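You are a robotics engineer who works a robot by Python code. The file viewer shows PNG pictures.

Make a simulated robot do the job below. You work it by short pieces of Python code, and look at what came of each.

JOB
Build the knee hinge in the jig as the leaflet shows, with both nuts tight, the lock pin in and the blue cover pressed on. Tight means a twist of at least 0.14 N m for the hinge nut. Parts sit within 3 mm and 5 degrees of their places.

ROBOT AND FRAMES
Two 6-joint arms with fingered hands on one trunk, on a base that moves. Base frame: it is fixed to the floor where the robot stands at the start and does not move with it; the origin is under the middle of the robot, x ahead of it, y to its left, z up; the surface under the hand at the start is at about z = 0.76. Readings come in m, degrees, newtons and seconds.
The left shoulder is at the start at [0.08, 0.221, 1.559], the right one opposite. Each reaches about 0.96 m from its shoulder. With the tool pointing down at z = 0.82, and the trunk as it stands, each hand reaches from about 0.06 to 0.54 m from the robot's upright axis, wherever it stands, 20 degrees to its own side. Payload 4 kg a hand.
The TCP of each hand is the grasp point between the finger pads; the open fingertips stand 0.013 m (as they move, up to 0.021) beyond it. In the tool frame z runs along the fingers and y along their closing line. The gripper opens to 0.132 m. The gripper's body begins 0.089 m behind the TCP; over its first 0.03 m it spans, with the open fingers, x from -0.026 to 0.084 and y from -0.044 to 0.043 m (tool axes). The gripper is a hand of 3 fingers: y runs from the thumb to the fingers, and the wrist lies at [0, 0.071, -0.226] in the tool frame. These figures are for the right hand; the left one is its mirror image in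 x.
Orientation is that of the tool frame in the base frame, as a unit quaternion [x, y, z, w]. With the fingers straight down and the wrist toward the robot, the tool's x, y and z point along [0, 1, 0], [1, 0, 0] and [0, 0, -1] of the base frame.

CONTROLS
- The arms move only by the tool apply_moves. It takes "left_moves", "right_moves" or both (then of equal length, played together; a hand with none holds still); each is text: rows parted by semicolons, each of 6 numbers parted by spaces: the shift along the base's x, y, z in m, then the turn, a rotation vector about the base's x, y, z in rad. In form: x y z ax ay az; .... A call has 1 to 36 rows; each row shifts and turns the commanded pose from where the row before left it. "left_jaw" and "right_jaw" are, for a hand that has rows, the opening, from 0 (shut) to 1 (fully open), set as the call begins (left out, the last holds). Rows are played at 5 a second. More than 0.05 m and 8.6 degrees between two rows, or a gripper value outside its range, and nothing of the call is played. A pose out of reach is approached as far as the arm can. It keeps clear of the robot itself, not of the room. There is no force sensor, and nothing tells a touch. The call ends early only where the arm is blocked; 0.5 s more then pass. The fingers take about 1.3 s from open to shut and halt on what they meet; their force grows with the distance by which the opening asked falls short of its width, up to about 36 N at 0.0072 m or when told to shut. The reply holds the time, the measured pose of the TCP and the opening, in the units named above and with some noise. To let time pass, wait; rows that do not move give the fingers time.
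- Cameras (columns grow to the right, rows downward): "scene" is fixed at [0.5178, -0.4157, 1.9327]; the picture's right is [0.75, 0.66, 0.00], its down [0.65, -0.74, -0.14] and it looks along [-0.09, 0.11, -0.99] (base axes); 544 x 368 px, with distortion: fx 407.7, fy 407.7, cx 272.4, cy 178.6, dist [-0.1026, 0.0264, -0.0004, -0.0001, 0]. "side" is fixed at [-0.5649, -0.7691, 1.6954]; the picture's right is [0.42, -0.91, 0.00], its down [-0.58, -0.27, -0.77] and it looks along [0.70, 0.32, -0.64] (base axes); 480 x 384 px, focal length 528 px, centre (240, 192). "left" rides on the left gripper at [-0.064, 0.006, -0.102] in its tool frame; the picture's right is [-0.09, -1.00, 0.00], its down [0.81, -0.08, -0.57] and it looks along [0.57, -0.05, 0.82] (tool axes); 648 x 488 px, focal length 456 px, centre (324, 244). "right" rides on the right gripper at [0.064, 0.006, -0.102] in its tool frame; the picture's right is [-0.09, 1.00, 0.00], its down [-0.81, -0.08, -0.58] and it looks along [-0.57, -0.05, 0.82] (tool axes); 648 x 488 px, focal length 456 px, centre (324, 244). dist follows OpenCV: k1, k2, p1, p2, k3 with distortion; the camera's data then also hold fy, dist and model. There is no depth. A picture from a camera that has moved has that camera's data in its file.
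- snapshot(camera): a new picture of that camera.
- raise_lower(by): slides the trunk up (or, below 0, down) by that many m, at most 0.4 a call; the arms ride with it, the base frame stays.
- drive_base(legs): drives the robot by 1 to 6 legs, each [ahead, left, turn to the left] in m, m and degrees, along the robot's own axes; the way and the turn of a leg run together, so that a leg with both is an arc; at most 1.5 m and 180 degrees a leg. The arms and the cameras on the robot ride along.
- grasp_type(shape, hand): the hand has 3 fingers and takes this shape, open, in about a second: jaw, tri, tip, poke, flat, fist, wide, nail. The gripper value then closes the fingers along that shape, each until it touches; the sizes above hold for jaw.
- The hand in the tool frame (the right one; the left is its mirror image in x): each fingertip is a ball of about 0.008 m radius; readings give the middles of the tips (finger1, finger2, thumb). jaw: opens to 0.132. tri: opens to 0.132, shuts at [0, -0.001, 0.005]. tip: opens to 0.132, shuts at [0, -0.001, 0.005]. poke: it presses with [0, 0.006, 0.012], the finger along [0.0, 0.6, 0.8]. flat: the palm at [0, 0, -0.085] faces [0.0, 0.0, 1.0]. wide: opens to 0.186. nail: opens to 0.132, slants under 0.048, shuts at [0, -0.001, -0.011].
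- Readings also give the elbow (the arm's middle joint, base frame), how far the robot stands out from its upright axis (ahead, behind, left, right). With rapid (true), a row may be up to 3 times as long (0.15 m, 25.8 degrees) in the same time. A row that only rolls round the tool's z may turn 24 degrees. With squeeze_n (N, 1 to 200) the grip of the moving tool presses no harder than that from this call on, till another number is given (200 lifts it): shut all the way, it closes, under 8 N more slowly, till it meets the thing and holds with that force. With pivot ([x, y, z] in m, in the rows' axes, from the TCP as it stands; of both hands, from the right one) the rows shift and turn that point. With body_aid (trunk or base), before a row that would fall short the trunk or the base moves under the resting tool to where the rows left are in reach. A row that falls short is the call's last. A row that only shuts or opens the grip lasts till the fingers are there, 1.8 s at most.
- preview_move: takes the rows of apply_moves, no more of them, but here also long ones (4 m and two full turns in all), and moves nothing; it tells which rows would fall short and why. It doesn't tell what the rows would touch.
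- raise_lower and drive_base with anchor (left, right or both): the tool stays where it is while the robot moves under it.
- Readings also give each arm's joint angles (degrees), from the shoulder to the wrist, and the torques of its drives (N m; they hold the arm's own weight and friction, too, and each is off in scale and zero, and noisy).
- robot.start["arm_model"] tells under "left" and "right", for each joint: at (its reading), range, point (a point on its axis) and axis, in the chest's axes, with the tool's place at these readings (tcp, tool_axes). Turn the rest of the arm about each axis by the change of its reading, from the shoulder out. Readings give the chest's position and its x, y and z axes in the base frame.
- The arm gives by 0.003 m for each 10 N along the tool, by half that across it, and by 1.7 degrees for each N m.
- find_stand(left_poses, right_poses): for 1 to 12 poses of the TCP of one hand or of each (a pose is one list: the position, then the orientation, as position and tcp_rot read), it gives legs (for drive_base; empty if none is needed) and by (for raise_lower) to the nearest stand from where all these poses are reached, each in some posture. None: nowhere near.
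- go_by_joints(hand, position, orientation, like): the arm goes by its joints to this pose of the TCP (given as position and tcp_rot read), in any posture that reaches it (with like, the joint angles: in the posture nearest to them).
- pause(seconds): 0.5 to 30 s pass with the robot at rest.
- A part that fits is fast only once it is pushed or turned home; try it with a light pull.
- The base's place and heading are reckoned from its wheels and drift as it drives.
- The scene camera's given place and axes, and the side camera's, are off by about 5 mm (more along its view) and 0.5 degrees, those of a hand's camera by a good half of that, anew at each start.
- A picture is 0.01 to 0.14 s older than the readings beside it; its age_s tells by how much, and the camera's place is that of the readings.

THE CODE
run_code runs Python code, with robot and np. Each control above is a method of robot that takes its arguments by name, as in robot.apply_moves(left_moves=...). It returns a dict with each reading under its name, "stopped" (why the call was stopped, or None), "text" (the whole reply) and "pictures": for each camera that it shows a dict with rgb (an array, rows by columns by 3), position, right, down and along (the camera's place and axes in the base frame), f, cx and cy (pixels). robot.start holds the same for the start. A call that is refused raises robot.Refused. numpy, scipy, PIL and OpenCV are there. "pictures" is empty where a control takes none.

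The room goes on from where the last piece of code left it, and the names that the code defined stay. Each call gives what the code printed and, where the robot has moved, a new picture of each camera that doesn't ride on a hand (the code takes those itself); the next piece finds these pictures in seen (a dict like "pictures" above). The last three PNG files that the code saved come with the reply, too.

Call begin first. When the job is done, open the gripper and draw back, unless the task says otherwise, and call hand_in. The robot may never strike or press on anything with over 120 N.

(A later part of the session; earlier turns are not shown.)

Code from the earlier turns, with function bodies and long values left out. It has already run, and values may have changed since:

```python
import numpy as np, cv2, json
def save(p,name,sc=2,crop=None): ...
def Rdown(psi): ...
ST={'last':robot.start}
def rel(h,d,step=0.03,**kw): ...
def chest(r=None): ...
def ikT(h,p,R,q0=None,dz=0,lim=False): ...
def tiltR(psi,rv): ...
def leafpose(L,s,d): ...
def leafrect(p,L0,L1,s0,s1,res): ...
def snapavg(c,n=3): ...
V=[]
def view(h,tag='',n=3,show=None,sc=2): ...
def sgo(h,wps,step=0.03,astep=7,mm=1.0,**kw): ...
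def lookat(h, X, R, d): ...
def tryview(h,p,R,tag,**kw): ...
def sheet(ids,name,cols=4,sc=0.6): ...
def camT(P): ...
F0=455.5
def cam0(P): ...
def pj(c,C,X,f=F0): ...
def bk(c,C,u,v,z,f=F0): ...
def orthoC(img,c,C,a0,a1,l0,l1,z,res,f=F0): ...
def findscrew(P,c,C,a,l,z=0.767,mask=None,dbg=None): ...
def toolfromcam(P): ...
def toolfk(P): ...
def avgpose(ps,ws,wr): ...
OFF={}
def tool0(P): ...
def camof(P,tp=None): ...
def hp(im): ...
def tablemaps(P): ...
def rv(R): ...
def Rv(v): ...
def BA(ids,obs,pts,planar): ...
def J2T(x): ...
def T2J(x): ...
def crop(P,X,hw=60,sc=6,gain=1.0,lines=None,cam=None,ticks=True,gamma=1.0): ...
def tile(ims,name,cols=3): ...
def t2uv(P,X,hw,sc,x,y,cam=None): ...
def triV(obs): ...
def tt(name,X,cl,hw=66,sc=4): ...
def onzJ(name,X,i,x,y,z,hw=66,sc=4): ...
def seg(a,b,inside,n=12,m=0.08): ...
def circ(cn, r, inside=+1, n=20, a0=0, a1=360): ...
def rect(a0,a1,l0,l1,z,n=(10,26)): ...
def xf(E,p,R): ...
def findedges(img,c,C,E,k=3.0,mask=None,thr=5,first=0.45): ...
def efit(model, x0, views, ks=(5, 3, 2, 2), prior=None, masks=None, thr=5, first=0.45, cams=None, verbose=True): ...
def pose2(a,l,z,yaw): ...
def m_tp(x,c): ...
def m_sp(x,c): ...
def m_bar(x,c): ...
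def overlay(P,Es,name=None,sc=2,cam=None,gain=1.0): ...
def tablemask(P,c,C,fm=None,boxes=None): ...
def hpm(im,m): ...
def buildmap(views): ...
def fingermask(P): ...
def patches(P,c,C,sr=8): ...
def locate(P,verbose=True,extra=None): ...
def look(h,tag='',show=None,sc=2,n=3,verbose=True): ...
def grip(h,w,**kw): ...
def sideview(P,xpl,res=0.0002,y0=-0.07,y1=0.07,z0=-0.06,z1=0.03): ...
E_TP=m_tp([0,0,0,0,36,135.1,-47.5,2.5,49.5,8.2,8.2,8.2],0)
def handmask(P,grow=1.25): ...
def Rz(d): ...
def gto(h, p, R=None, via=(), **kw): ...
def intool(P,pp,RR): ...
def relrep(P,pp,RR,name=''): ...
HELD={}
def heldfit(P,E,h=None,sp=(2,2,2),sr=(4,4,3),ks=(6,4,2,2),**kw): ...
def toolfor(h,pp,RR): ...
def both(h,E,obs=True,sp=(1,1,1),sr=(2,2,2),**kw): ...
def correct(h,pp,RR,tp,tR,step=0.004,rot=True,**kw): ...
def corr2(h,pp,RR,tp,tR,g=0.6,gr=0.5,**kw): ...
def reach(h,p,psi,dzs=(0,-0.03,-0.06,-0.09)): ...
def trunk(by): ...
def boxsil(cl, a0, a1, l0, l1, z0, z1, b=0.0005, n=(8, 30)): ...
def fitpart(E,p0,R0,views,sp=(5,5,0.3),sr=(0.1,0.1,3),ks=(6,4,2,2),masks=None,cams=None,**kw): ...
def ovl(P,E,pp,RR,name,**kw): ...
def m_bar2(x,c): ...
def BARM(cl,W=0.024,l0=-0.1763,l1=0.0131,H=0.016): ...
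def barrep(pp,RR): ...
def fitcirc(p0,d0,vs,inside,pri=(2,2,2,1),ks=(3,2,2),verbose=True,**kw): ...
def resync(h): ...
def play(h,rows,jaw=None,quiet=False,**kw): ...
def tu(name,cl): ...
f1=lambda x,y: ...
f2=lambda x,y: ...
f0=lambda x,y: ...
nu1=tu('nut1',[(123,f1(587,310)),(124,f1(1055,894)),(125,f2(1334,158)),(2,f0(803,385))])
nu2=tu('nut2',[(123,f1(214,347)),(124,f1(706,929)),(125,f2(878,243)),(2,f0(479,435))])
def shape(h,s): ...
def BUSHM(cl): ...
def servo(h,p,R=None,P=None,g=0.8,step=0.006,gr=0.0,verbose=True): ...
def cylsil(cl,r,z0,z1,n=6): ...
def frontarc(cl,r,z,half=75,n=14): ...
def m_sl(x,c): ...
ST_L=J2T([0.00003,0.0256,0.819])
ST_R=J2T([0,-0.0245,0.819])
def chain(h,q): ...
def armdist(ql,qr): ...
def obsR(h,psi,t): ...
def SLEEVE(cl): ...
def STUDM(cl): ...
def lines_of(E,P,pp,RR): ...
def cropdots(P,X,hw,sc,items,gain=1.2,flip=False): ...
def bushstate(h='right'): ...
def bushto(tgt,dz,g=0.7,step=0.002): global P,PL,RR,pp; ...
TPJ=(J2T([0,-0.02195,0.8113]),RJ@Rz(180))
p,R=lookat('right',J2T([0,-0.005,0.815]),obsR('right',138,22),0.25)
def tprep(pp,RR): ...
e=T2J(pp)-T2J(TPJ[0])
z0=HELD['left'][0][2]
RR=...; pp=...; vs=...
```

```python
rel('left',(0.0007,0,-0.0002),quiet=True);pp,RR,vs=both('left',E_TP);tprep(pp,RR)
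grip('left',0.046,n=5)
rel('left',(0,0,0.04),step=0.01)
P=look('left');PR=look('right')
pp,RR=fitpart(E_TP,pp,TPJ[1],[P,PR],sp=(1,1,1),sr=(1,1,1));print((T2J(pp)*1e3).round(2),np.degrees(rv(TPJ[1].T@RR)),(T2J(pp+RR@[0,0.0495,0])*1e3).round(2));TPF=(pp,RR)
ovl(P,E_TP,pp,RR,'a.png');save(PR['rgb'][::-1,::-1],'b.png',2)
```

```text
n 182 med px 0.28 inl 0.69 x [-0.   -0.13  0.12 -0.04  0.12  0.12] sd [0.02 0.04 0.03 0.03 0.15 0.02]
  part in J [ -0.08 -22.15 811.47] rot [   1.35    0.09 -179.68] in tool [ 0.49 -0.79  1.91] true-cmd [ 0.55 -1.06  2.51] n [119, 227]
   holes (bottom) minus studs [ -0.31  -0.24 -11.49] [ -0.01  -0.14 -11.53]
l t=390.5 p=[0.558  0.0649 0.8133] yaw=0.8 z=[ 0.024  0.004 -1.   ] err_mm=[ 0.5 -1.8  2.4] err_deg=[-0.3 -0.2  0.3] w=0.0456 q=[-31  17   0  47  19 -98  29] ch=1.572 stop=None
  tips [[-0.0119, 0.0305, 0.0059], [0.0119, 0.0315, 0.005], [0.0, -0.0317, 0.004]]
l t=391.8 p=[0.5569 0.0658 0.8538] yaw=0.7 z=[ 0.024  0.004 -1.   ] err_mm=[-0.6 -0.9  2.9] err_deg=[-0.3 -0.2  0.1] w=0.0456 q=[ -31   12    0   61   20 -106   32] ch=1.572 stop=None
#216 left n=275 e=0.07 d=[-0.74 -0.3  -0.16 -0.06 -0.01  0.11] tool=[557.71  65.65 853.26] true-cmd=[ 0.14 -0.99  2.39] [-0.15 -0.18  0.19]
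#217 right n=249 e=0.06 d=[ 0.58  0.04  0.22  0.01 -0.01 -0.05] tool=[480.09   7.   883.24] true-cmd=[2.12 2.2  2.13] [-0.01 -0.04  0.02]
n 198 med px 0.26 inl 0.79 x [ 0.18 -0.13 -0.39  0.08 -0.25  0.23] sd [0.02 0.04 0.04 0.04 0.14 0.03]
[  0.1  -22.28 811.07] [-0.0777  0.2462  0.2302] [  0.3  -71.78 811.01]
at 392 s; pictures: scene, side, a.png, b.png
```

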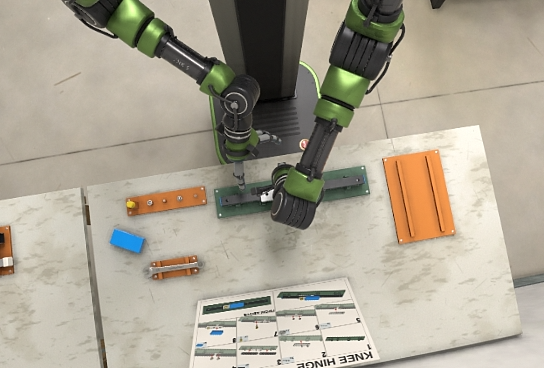

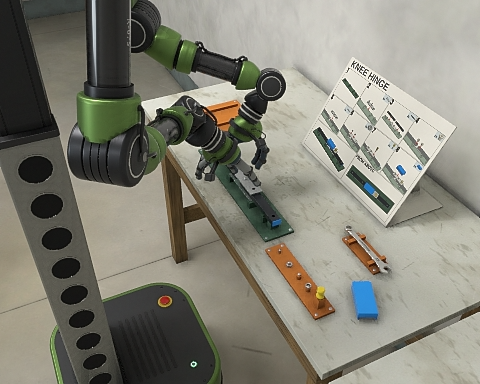

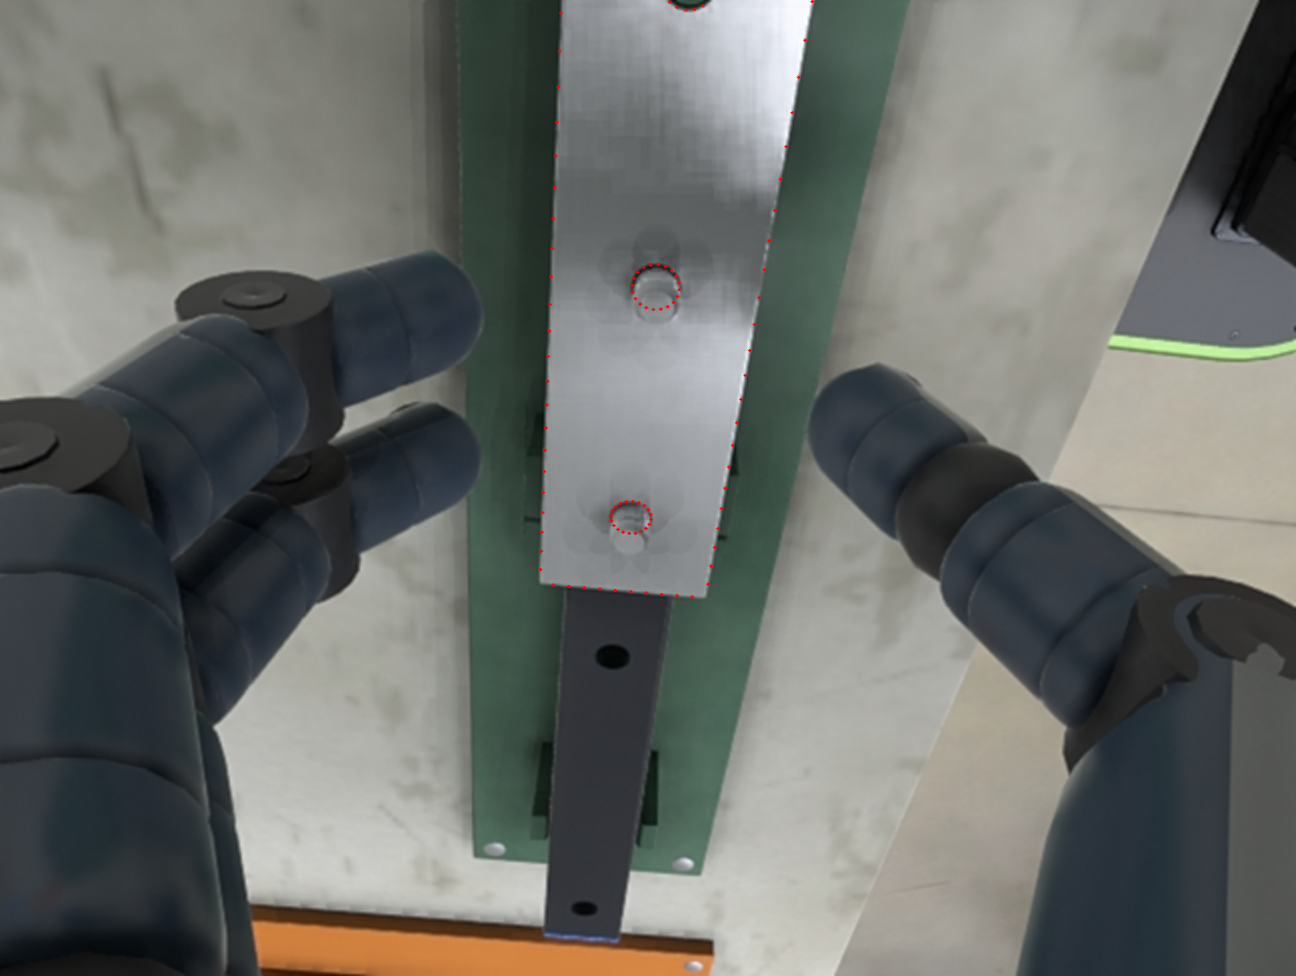

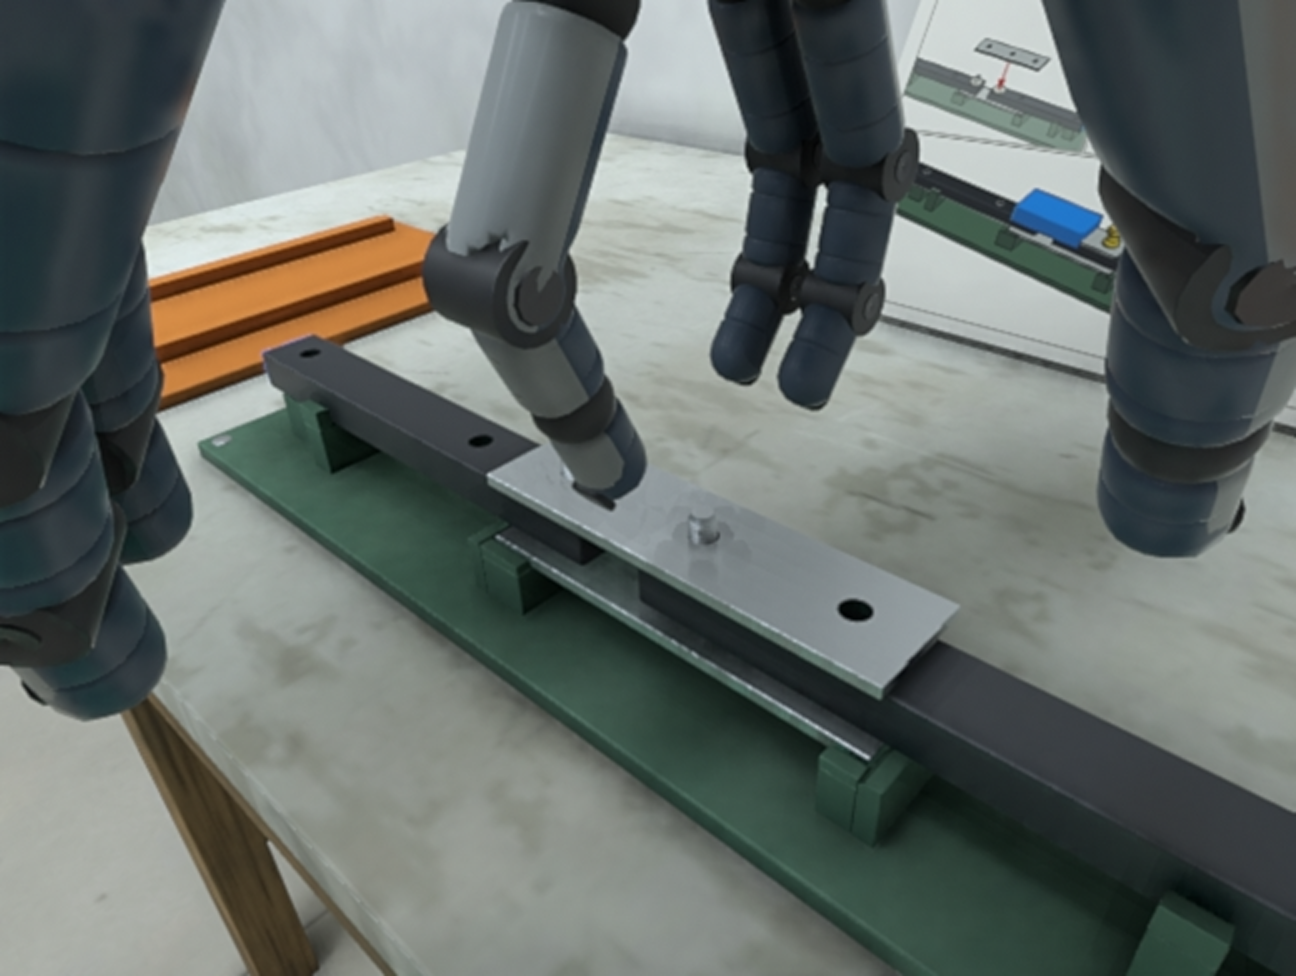

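```python
sgo('left',[((0.60,0.20,0.865),-30),((0.56,0.38,0.89),-100)])
R=tiltR(90,[0,35,0]);p,R=lookat('right',J2T([0,-0.0718,0.811]),R,0.19)
sgo('right',[(p+[0,0,0.01],R),(p,R)]);P=look('right');print(camof(P)[0],J2T([0,-0.0718,0.811]))
def hexa(af,z,inside=-1,n=5):
    r=af/np.sqrt(3);E=[]
    for k in range(6):
        a0,a1=np.radians([60*k-30,60*k+30]);nn=np.array([np.cos(np.radians(60*k)),np.sin(np.radians(60*k)),0])
        E.append(seg((r*np.cos(a0),r*np.sin(a0),z),(r*np.cos(a1),r*np.sin(a1),z),-nn,n,0.15))
    return E
def NUTM(cl,af=0.013,H=0.0065,d=0.008):
    # origin: centre of the top face; a flat faces +x of the nut's frame
    T=hexa(af,0);B=hexa(af,-H);E=list(T)
    for k in range(6):
        nn=np.array([np.cos(np.radians(60*k)),np.sin(np.radians(60*k)),0])
        if (cl@nn-af/2)/cl[2]>0.3: E.append(B[k])
    return np.vstack(E+[circ((0,0,0),d/2,+1,18)])
NU=[]
for n0,y0,iv in ((nu2,0,(2,123,124,125,127,169,170,171)),(nu1,30,(2,5,7,12,123,124,125,127,146,147,148))):
    def m_n(x,c):
        p,R=pose2(*x[:4]);return xf(NUTM(Rz(y0).T@(c-n0),x[4]/1e3,x[5]/1e3,x[6]/1e3),p,R)
    x=efit(m_n,[*(n0*1e3),y0,13,6.5,8],[V[i] for i in iv],(3,2,2,1.5),np.array([2,2,2,15,1,1,1]),[handmask(V[i]) for i in iv],thr=4,first=0.4);NU.append(x)
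tile([crop(P,J2T([0,-0.0718,0.811]),25,10,1.5,gamma=0.7)]+[cropdots(V[i],x[:3]/1e3,50,5,[(lambda cl:NUTM(cl,*x[4:]/1e3),*pose2(*x[:4]),(255,0,0))]) for i,x in ((171,NU[0]),(125,NU[0]),(148,NU[1]),(125,NU[1]),(123,NU[1]))],'a.png',3)
```

```text
NOT PLAYED left worst margin (np.float64(0.3), 'row', 3, 'of', 15, 'j', 5, array([ -20.,   12.,    0.,   63.,   -3., -115.,   -4.])) end [  4. -11.   0.  93. -40. -76. -96.]

Traceback (most recent call last):
  File "code80", line 2, in <module>
    sgo('left',[((0.60,0.20,0.865),-30),((0.56,0.38,0.89),-100)])
    ~~~^^^^^^^^^^^^^^^^^^^^^^^^^^^^^^^^^^^^^^^^^^^^^^^^^^^^^^^^^^
  File "code12", line 16, in sgo
    print('NOT PLAYED',f.getvalue());raise RuntimeError('limit')
                                     ^^^^^^^^^^^^^^^^^^^^^^^^^^^
RuntimeError: limit
at 392 s; pictures: none, as the robot has not moved
```

```python
sgo('left',[((0.62,0.16,0.855),-40),((0.56,0.38,0.89),-100)])
R=tiltR(90,[0,35,0]);p,R=lookat('right',J2T([0,-0.0718,0.811]),R,0.19)
sgo('right',[(p+[0,0,0.01],R),(p,R)]);P=look('right');print(camof(P)[0],J2T([0,-0.0718,0.811]))
def hexa(af,z,inside=-1,n=5):
    r=af/np.sqrt(3);E=[]
    for k in range(6):
        a0,a1=np.radians([60*k-30,60*k+30]);nn=np.array([np.cos(np.radians(60*k)),np.sin(np.radians(60*k)),0])
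        E.append(seg((r*np.cos(a0),r*np.sin(a0),z),(r*np.cos(a1),r*np.sin(a1),z),-nn,n,0.15))
    return E
def NUTM(cl,af=0.013,H=0.0065,d=0.008):
    # origin: centre of the top face; a flat faces +x of the nut's frame
    T=hexa(af,0);B=hexa(af,-H);E=list(T)
    for k in range(6):
        nn=np.array([np.cos(np.radians(60*k)),np.sin(np.radians(60*k)),0])
        if (cl@nn-0.0065)/cl[2]>0.3: E.append(B[k])
    return np.vstack(E+[circ((0,0,0),d/2,+1,18)])
NU=[]
for n0,y0,iv in ((nu2,30,(2,123,124,125,127,169,170,171)),(nu1,0,(2,5,7,12,123,124,125,127,146,147,148))):
    def m_n(x,c):
        p,R=pose2(*x[:4]);return xf(NUTM(Rz(y0).T@(c-n0),x[4]/1e3,x[5]/1e3,x[6]/1e3),p,R)
    x=efit(m_n,[*(n0*1e3),y0,13,6.5,8],[V[i] for i in iv],(3,2,2,1.5),np.array([2,2,2,15,1,1,1]),[handmask(V[i]) for i in iv],thr=4,first=0.4);NU.append(x)
tile([crop(P,J2T([0,-0.0718,0.811]),25,10,1.5,gamma=0.7)]+[cropdots(V[i],x[:3]/1e3,50,5,[(lambda cl:NUTM(cl,*x[4:]/1e3),*pose2(*x[:4]),(255,0,0))]) for i,x in ((171,NU[0]),(125,NU[0]),(148,NU[1]),(125,NU[1]),(123,NU[1]))],'a.png',3)
```

```text
l t=395.4 p=[0.5597 0.3781 0.8933] yaw=-100.2 z=[-0.009  0.002 -1.   ] err_mm=[-0.3 -1.9  3.3] err_deg=[ 0.1  0.5 -0.2] w=0.0456 q=[  3 -11   0  94 -40 -76 -96] ch=1.573 stop=None
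r t=398.4 p=[0.5539 0.0232 0.8831] yaw=89.9 z=[-0.574  0.004 -0.819] err_mm=[1.6 3.2 2.6] err_deg=[ 0.2  0.  -0.1] w=0.1310 q=[ -29   28    0   35  -21 -110  -72] ch=1.574 stop=None
#218 right n=451 e=0.08 d=[ 0.64  0.45  0.63 -0.06  0.07 -0.02] tool=[553.59  22.91 883.34] true-cmd=[1.29 2.97 2.84] [ 0.08  0.17 -0.06]
[0.559  0.0298 1.0093] [0.5577 0.0164 0.811 ]
n 419 med px 0.14 inl 0.96 x [ 529.85 -314.63  786.11   30.3    13.2     6.2     8.52] sd [0.02 0.01 0.04 0.24 0.02 0.05 0.02]
n 569 med px 0.18 inl 0.81 x [ 529.06 -231.34  774.89   -3.18   13.19    6.07    8.77] sd [0.02 0.01 0.03 0.25 0.02 0.05 0.03]
at 398 s; pictures: scene, side, a.png
```

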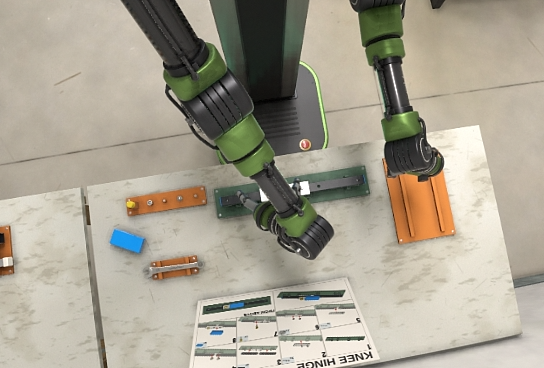

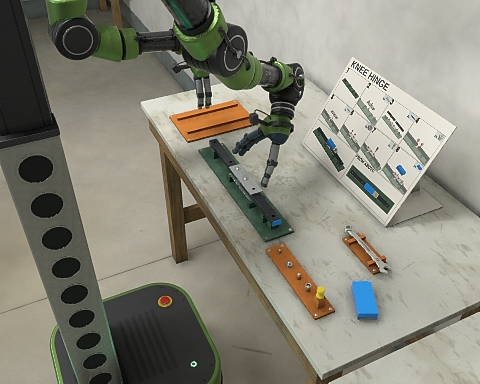

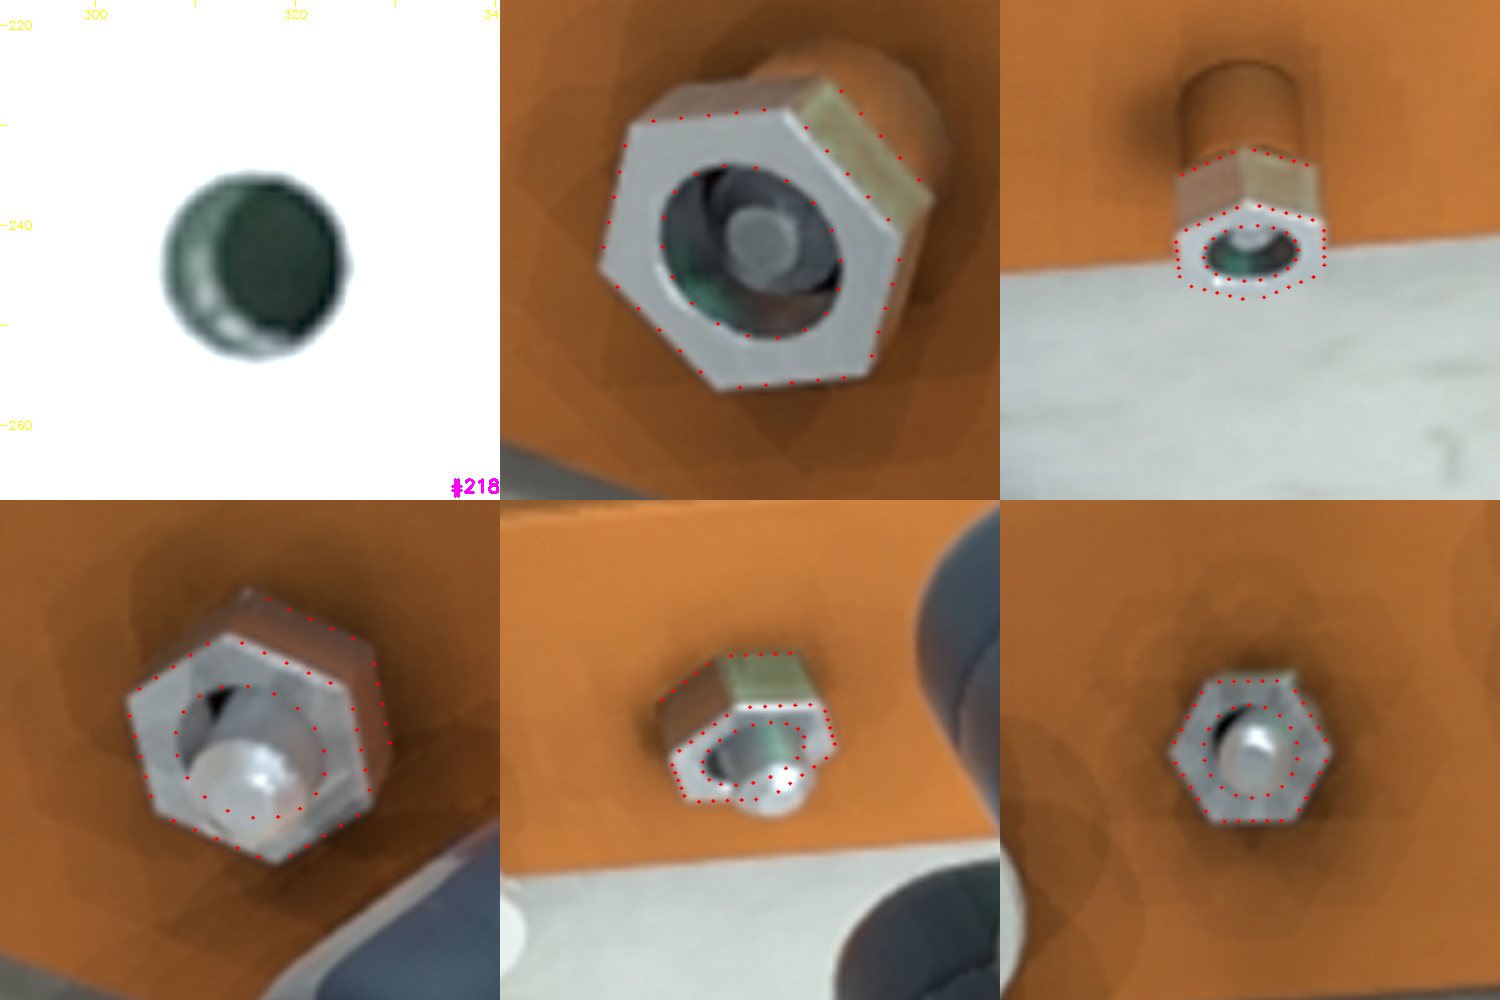

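```python
def scan(h,X,off,psis,dz=0):
    q=np.array(ST['last'][h+'_joint angles'],float);out=[]
    for psi in np.r_[np.linspace(90,psis[0],5),psis]:
        R=Rdown(psi);q,e=ikT(h,X-R@off,R,q,dz);out.append((psi,q.round(0),e))
    for psi,q,e in out[5:]: print(int(psi),q[[0,1,3,4,5,6]].astype(int),'FAIL' if e>1e-3 else '',end=' | ')
    print()
off=np.array([0,0.004,0.004])
for X in (ST_L,ST_R):
    print('stud',X);scan('right',X+[0,0,0.002],off,np.arange(210,-171,-30))
print('nuts');scan('right',NU[0][:3]/1e3,off,np.arange(150,-31,-60));scan('right',NU[1][:3]/1e3,off,np.arange(177,-64,-60))
```

```text
stud [0.5572 0.1138 0.819 ]
210 [ -42   -1   72  -15  -32 -158]  | 180 [ -47    1   69  -39  -48 -112]  | 150 [-50   7  63 -43 -68 -84]  | 120 [-49  13  54 -38 -84 -61]  | 90 [-47  19  45 -26 -95 -38]  | 60 [ -43   24   38  -11 -100  -15]  | 30 [ -39   24   37    6 -101    8]  | 0 [-35  21  42  22 -97  31]  | -30 [-32  15  51  35 -88  54]  | -60 [-31   9  60  42 -74  77]  | -90 [-32   3  67  42 -55 102]  | -120 [-37  -1  72  26 -36 140]  | -150 [-42  -1  72 -15 -32 202]  | 
stud [0.5575 0.0637 0.819 ]
210 [ -35   -6   77   -6  -31 -170]  | 180 [ -41   -4   75  -37  -45 -119]  | 150 [-44   0  70 -43 -65 -89]  | 120 [-44   6  63 -39 -83 -66]  | 90 [-42  12  56 -29 -96 -44]  | 60 [ -38   16   50  -14 -104  -21]  | 30 [ -34   17   48    3 -105    3]  | 0 [ -29   15   51   19 -102   27]  | -30 [-26  10  58  32 -93  50]  | -60 [-24   5  65  41 -78  73]  | -90 [-25  -1  72  43 -59  96]  | -120 [-29  -5  76  31 -40 130]  | -150 [-35  -6  77  -6 -31 190]  | 
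nuts
150 [  31  -10   75    1  -24 -182]  | 90 [ 19  -5  69 -45 -58 -87]  | 30 [ 21   6  57 -30 -90 -44]  | -30 [  30   12   49    0 -101    0]  | 
177 [  20  -14   75   27  -25 -218]  | 117 [  5 -11  73 -46 -48 -95]  | 57 [  5   0  62 -35 -85 -51]  | -3 [  14    6   54   -7 -100  -10]  | -63 [ 25   4  58  24 -94  33]  |
at 398 s; pictures: none, as the robot has not moved
```

```python
NM=lambda cl: NUTM(cl,0.01318,0.0062,0.0086)
N0=pose2(*NU[0][:4]);Rg=Rdown(30.3);pg=N0[0]-Rg@np.array([0,0.0036,0.0036])
sgo('right',[((0.55,-0.10,0.885),90)])
grip('right',0.016,n=8)
gto('right',pg+[0,0,0.035],Rg,via=[((0.55,-0.25,0.865),70),(pg+[0,0,0.06],30.3)])
P=look('right');P=servo('right',pg+[0,0,0.013],Rg,P,gr=0.7);P=servo('right',pg,Rg,P,step=0.004)
NK=dict(thr=4,first=0.4,ks=(3,2,1.5))
pp,RR=fitpart(NM,*N0,[P],sp=(1,1,0.2),sr=(.1,.1,3),masks=[handmask(P,1.0)],**NK);relrep(P,pp,RR)
ovl(P,NM,pp,RR,'a.png')
```

```text
r t=400.0 p=[ 0.5525 -0.097   0.8885] yaw=89.9 z=[-0.004  0.001 -1.   ] err_mm=[2.5 3.  3.5] err_deg=[ 0.   0.3 -0.1] w=0.1310 q=[-22  -7   0  90 -37 -98 -68] ch=1.573 stop=None
r t=403.6 p=[ 0.5523 -0.097   0.8882] yaw=89.9 z=[-0.006 -0.002 -1.   ] err_mm=[2.3 3.  3.2] err_deg=[-0.1  0.3 -0.1] w=0.0171 q=[-22  -7   0  90 -37 -98 -68] ch=1.572 stop=None
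  tips [[0.0118, 0.0158, 0.0049], [-0.0122, 0.0156, 0.0047], [0.0003, -0.0166, 0.0049]]
r t=406.8 p=[ 0.5285 -0.3172  0.8248] yaw=30.3 z=[-0.    -0.002 -1.   ] err_mm=[2.5 2.1 2.1] err_deg=[-0.1  0.   0. ] w=0.0175 q=[ 21   2   0  69 -30 -97 -48] ch=1.574 stop=None
#219 right n=56 e=0.09 d=[-0.63 -1.21  0.11 -0.   -0.   -0.04] tool=[ 526.87 -318.06  824.59] true-cmd=[0.83 1.18 1.87] [-0.12 -0.07 -0.06]
  servo err [0.73 0.43 0.49] [-0.12 -0.09  0.  ] n 30 true-cmd [1.54 1.93 2.37]
  servo err [-0.45 -0.51  0.26] [-0.09 -0.01 -0.02] n 14 true-cmd [0.94 1.34 2.63]
n 55 med px 0.13 inl 0.89 x [-0.24 -0.06  0.23  0.01  0.01  0.  ] sd [0.05 0.09 0.16 0.1  0.1  0.57]
 part-tool(T) mm [ 3.32  2.26 -3.63] in tool [0.28 4.01 3.63] part rot [ 0.01  0.01 30.3 ] tool yaw 30.28
at 409 s; pictures: scene, side, a.png
```

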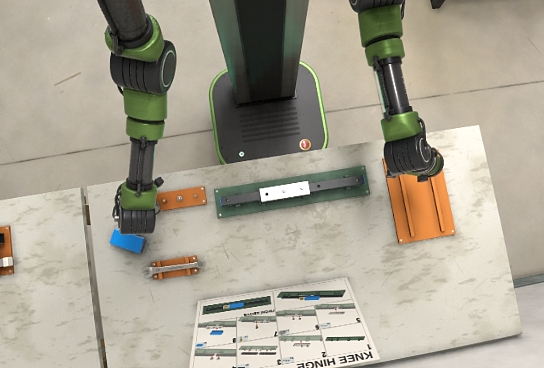

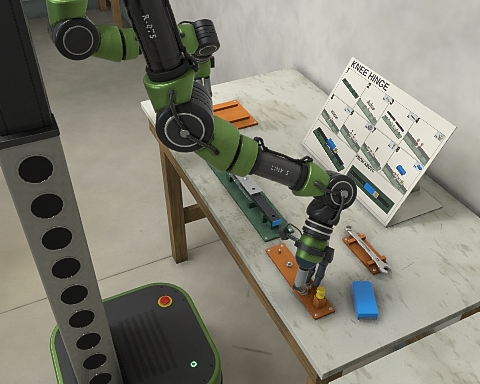

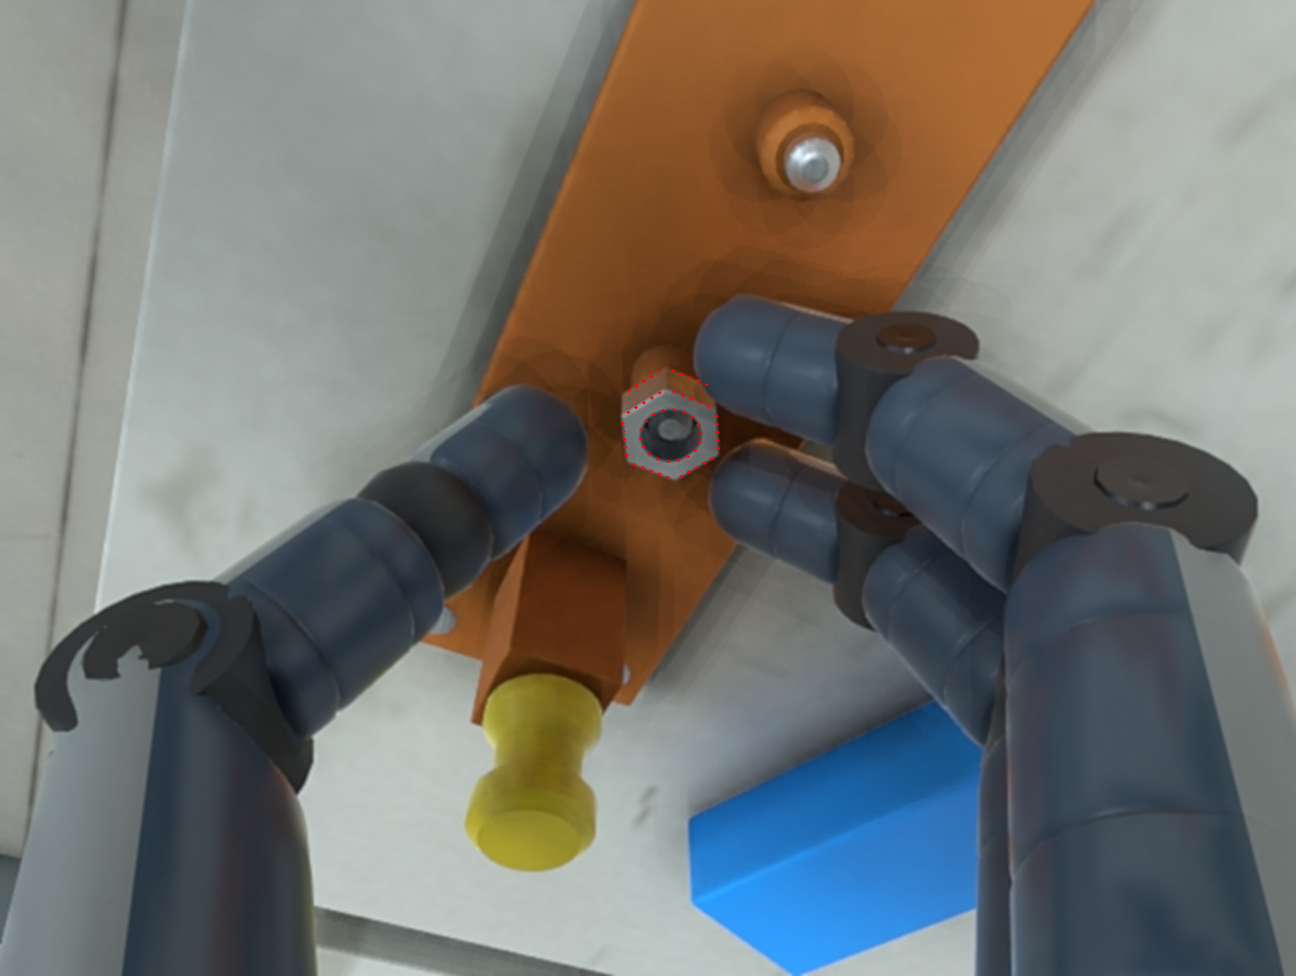

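```python
grip('right',0,n=8,squeeze_n=5)
P=look('right');pp,RR=fitpart(NM,*N0,[P],sp=(1,1,0.3),sr=(2,2,3),masks=[handmask(P,0.9)],**NK);relrep(P,pp,RR);HELD['right']=intool(P,pp,RR)
i1=cropdots(P,pp,60,6,[(NM,pp,RR,(255,0,0))])
rel('right',(0,0,0.008),step=0.002);P=look('right');pp,RR=heldfit(P,NM,sp=(.5,.5,.3),sr=(3,3,3),masks=[handmask(P,0.9)],**NK)
tile([i1,cropdots(P,pp,60,6,[(NM,pp,RR,(255,0,0))])],'a.png',2)
```

```text
r t=411.6 p=[ 0.5268 -0.3159  0.7914] yaw=30.3 z=[-0.    -0.002 -1.   ] err_mm=[1.4 2.4 4.1] err_deg=[-0.2 -0.   0. ] w=0.0029 q=[ 21   5   0  58 -30 -91 -44] ch=1.574 stop=None
  tips [[0.0127, 0.0089, 0.0053], [-0.0114, 0.0089, 0.0047], [0.0001, -0.0099, 0.0037]]
#222 right n=17 e=0.20 d=[ 0.06 -0.92 -0.26 -0.   -0.02 -0.04] tool=[ 526.31 -316.93  789.51] true-cmd=[0.96 1.35 2.17] [-0.18 -0.09 -0.08]
n 28 med px 0.12 inl 0.82 x [-0.15 -0.87  0.02  0.78  2.53 -0.93] sd [0.08 0.15 0.27 0.67 0.92 1.26]
 part-tool(T) mm [ 3.39  1.44 -3.38] in tool [-0.46  3.66  3.38] part rot [ 1.43  2.26 29.37] tool yaw 30.26
r t=412.9 p=[ 0.5263 -0.3156  0.7984] yaw=30.3 z=[-0.    -0.002 -1.   ] err_mm=[0.9 2.7 3.1] err_deg=[-0.2 -0.   0. ] w=0.0035 q=[ 21   4   0  61 -30 -92 -45] ch=1.574 stop=None
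#223 right n=26 e=0.19 d=[ 0.46 -0.58 -0.35  0.01 -0.03 -0.07] tool=[ 526.73 -316.2   797.31] true-cmd=[1.38 2.09 1.96] [-0.12 -0.1  -0.05]
n 25 med px 0.13 inl 0.8 x [ 0.11 -0.08  0.1   1.06  2.34 -0.86] sd [0.07 0.15 0.27 0.73 0.91 1.32]
 part-tool(T) mm [ 3.5   1.37 -3.28] in tool [-0.58  3.71  3.28] part rot [ 3.13  4.24 28.52] tool yaw 30.29
at 413 s; pictures: scene, side, a.png
```

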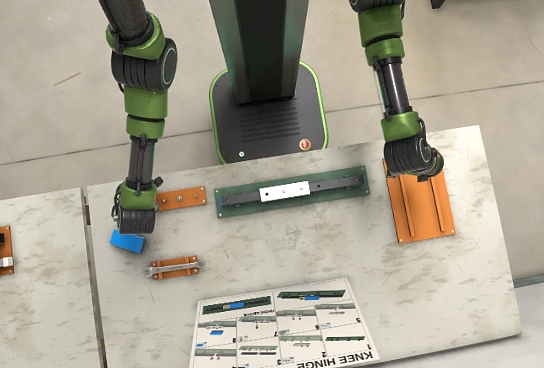

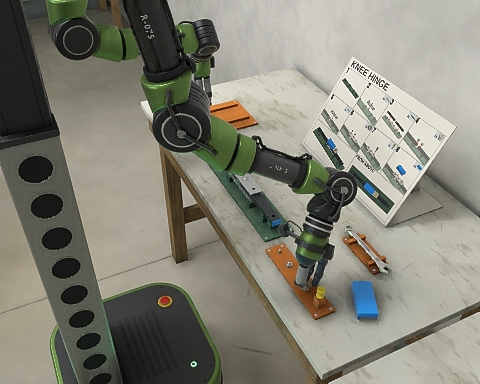

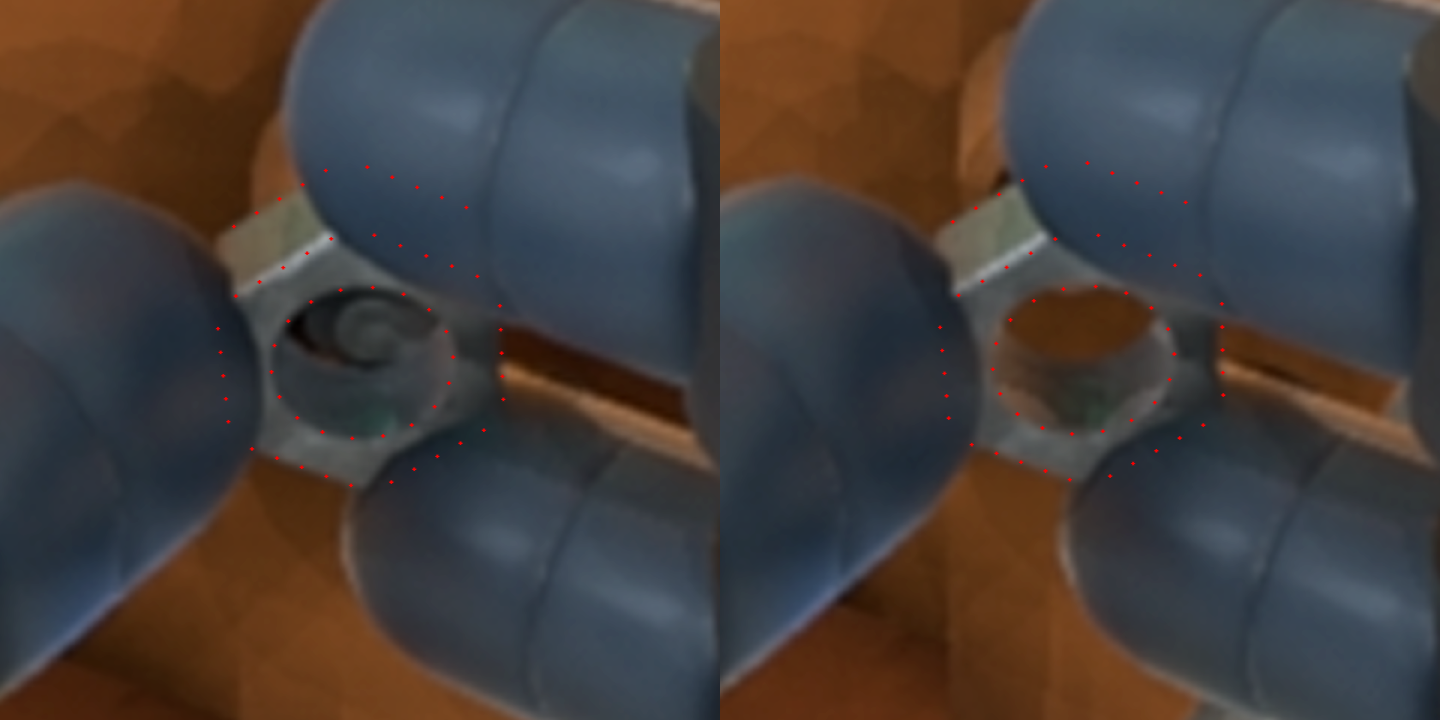

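```python
OFF['right']=np.array([0.001,0.003,0.0023])
rel('right',(0,0,0.03),step=0.008,quiet=True)
Rg=Rdown(30);ph=ST_L+[0,0,0.0064+0.012]-Rg@HELD['right'][0]
gto('right',ph,Rg,via=[((0.55,-0.29,0.855),30),((0.58,-0.1,0.855),30),((0.56,0.09,0.855),30)],step=0.025)
grip('left',0.132,n=2,quiet=True)
p,R=lookat('left',ST_L+[0,0,0.008],obsR('left',-138,35),0.225);print(p)
ql,e=ikT('left',p,R);q=np.array(ST['last']['right_joint angles'],float);ds=[]
for psi in list(range(30,200,15))+list(range(195,-130,-15)):
    q,e=ikT('right',ST_L-Rdown(psi)@off,Rdown(psi),q);ds.append(round(armdist(ql,q),3))
print(ds[12:])
sgo('left',[((0.55,0.33,0.90),obsR('left',-120,12)),(p+[0,0.06,0.03],R),(p,R)])
P=look('right');PL=look('left');pp,RR=heldfit(P,NM,sp=(.5,.5,.3),sr=(3,3,3),masks=[handmask(P,0.9)],**NK)
tile([cropdots(PL,pp,40,9,[(NM,pp,RR,(255,0,0))],flip=True),cropdots(P,pp,60,6,[(NM,pp,RR,(255,0,0))])],'a.png',2)
```

```text
r t=419.1 p=[0.5545 0.113  0.8404] yaw=30.3 z=[-0.    -0.002 -1.   ] err_mm=[1.8 3.5 2. ] err_deg=[-0.1  0.   0.3] w=0.0035 q=[ -39   21    0   46    6 -106    9] ch=1.573 stop=None
  tips [[-0.0123, 0.0737, 0.0053], [0.0122, 0.0744, 0.0053], [0.0006, -0.0742, 0.0036]]
[0.4864 0.1846 0.8577]
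[np.float64(0.158), np.float64(0.153), np.float64(0.146), np.float64(0.139), np.float64(0.138), np.float64(0.142), np.float64(0.148), np.float64(0.155), np.float64(0.159), np.float64(0.162), np.float64(0.164), np.float64(0.166), np.float64(0.168), np.float64(0.169), np.float64(0.17), np.float64(0.17), np.float64(0.17), np.float64(0.17), np.float64(0.17), np.float64(0.169), np.float64(0.167), np.float64(0.166)]
l t=424.1 p=[0.4873 0.1832 0.86  ] yaw=-138.1 z=[ 0.381 -0.425 -0.821] err_mm=[ 1.  -1.4  2.3] err_deg=[ 0.2  0.1 -0.1] w=0.1318 q=[-33 -33   0  95 -61 -35 -49] ch=1.573 stop=None
#224 right n=307 e=0.06 d=[ 0.01 -0.21  0.1  -0.11 -0.06  0.01] tool=[553.69 111.51 840.78] true-cmd=[1.   2.04 2.4 ] [-0.16 -0.07  0.32]
#225 left n=54 e=0.11 d=[-0.34 -1.14  0.58 -0.04  0.01 -0.01] tool=[487.74 182.55 860.35] true-cmd=[ 1.35 -2.06  2.62] [ 0.11  0.16 -0.08]
n 21 med px 0.12 inl 0.67 x [ 0.15 -0.09 -0.04  1.02  3.55  1.24] sd [0.08 0.14 0.26 1.16 1.06 1.4 ]
 part-tool(T) mm [ 3.64  1.27 -3.32] in tool [-0.73  3.79  3.32] part rot [ 4.84  7.5  29.73] tool yaw 30.32
at 424 s; pictures: scene, side, a.png
```

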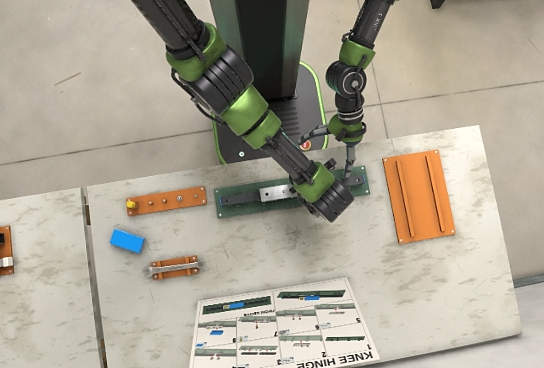

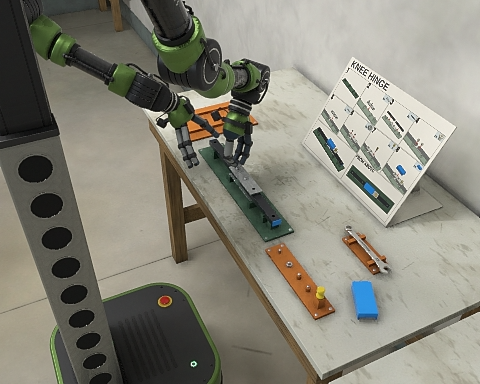

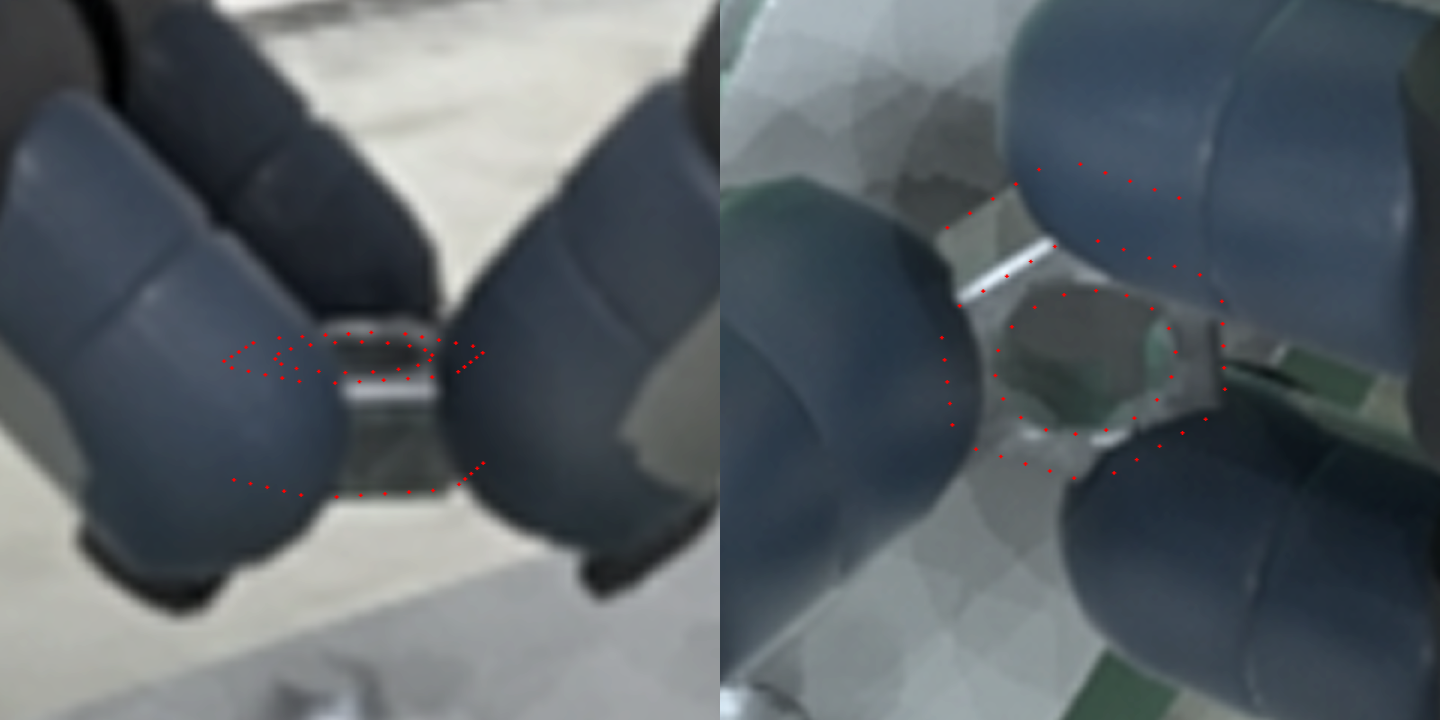

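```python
def othermask(Pv,Ph,X,grow=1.05):
    c,C=camof(Pv);p,R=Ph['tool'];m=np.zeros((488,648),np.uint8);dX=(X-c)@C[:,2]
    for j,tp in enumerate(Ph['tips']):
        tp=np.array(tp)
        pts=[tp,tp+[0,0.013,-0.0195],tp+[0,0.022,-0.05]] if j<2 else [tp,tp+[0,-0.024,-0.045],tp+[0,-0.015,-0.085]]
        for a,b in zip(pts[:-1],pts[1:]):
            for s in np.linspace(0,1,12):
                Y=p+R@(a+(b-a)*s);d=(Y-c)@C[:,2]
                if d<dX+0.006: cv2.circle(m,tuple(np.round(pj(c,C,Y)[0]).astype(int).tolist()),int(F0*(0.0085 if j<2 else 0.0095)*grow/d),1,-1)
    return m
for t0 in ([0,0,0],[3,4,0]):
    p0=pp;R0=Rv(np.radians(t0))@Rz(30)
    p2,R2=fitpart(NM,p0,R0,[P,PL],sp=(.7,.7,.7),sr=(4,4,3),masks=[handmask(P,0.95),othermask(PL,P,pp)],**NK);relrep(P,p2,R2)
tile([cropdots(PL,p2,40,9,[(NM,p2,R2,(255,0,0))],flip=True),cropdots(P,p2,60,6,[(NM,p2,R2,(255,0,0))])],'a.png',2)
print(np.degrees(np.arcsin((camof(PL)[0]-p2)[2]/np.linalg.norm(camof(PL)[0]-p2))))
```

```text
n 32 med px 0.24 inl 0.66 x [ 0.06 -0.16 -0.24  4.03  7.07  0.29] sd [0.05 0.07 0.1  1.32 1.08 1.66]
 part-tool(T) mm [ 3.71  1.11 -3.56] in tool [-0.9   3.76  3.56] part rot [ 5.79  5.85 30.24] tool yaw 30.32
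n 32 med px 0.28 inl 0.66 x [ 0.05 -0.15 -0.21  1.34  3.02  0.5 ] sd [0.05 0.07 0.1  1.31 1.08 1.62]
 part-tool(T) mm [ 3.7   1.13 -3.53] in tool [-0.88  3.76  3.53] part rot [ 6.06  5.75 30.42] tool yaw 30.32
19.16280978989114
at 424 s; pictures: a.png
```

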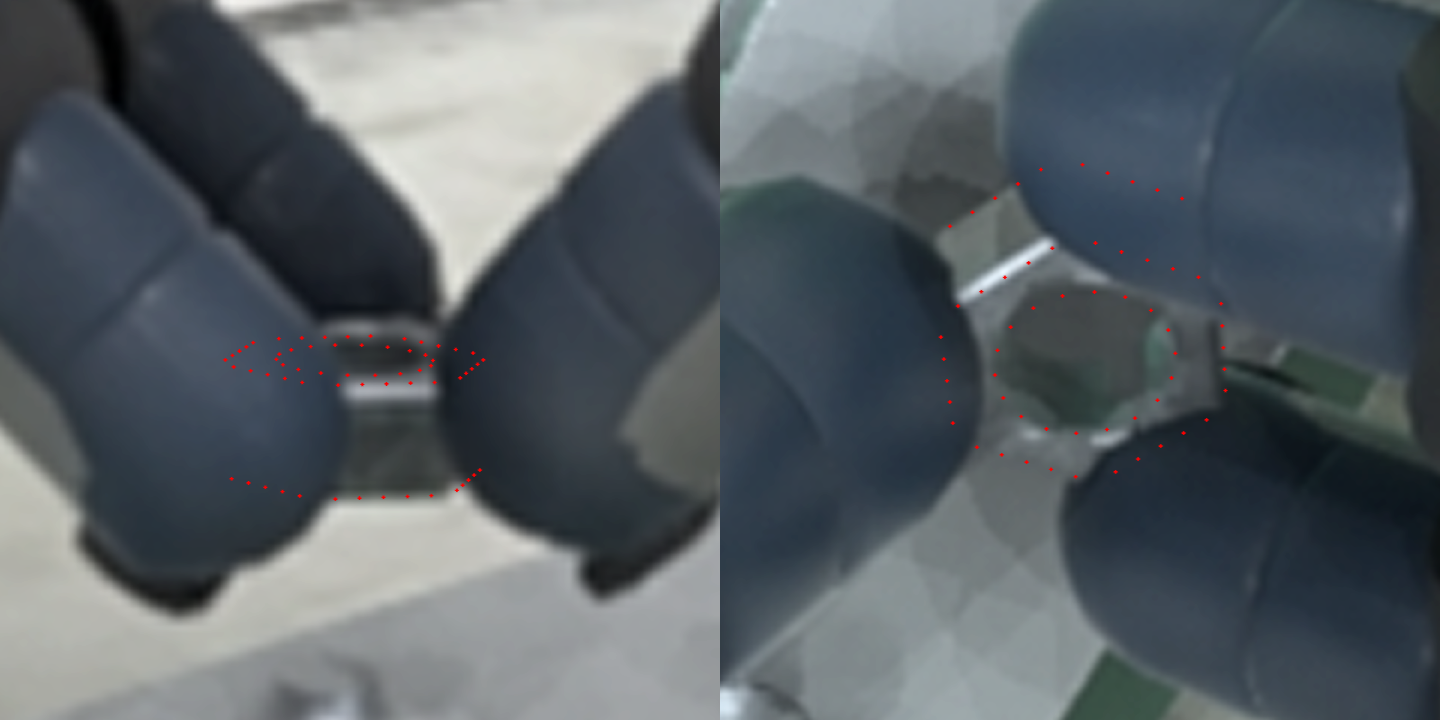

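```python
def NM2(cl,af=0.0131,H=0.0062,d=0.0086):
    T=hexa(af,-0.0001);B=hexa(af,-H);E=[]
    for k in range(6):
        nn=np.array([np.cos(np.radians(60*k)),np.sin(np.radians(60*k)),0]);s=(cl@nn-0.0065)/cl[2]
        E.append(B[k] if s>0.02 else T[k])
    return np.vstack(E+[circ((0,0,0),d/2,+1,18)])
NK=dict(thr=3,first=0.75,ks=(3,2,1.5))
for t0 in ([0,0,0],[3,4,0]):
    p0=P['tool'][0]+P['tool'][1]@np.array([-0.0003,0.0037,0.0034]);R0=Rv(np.radians(t0))@Rz(30)
    p2,R2=fitpart(NM2,p0,R0,[P,PL],sp=(.7,.7,.7),sr=(3,3,3),masks=[handmask(P,0.95),othermask(PL,P,pp)],**NK);relrep(P,p2,R2)
    if t0[0]==0: keep=(p2,R2)
p2,R2=keep
tile([cropdots(PL,p2,40,9,[(NM,p2,R2,(255,0,0))],flip=True),cropdots(P,p2,60,6,[(NM,p2,R2,(255,0,0))])],'a.png',2)
```

```text
n 30 med px 0.38 inl 0.7 x [ 0.02  0.07  0.42  0.31  1.69 -0.06] sd [0.06 0.09 0.09 1.28 0.88 1.94]
 part-tool(T) mm [ 3.37  1.67 -2.98] in tool [-0.25  3.75  2.98] part rot [ 0.74  1.57 29.94] tool yaw 30.32
n 31 med px 0.28 inl 0.68 x [-0.02  0.03  0.43 -0.67 -2.88  1.58] sd [0.06 0.08 0.08 1.06 0.8  1.89]
 part-tool(T) mm [ 3.33  1.63 -2.97] in tool [-0.26  3.7   2.97] part rot [ 2.52  0.54 31.62] tool yaw 30.32
at 424 s; pictures: a.png
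```

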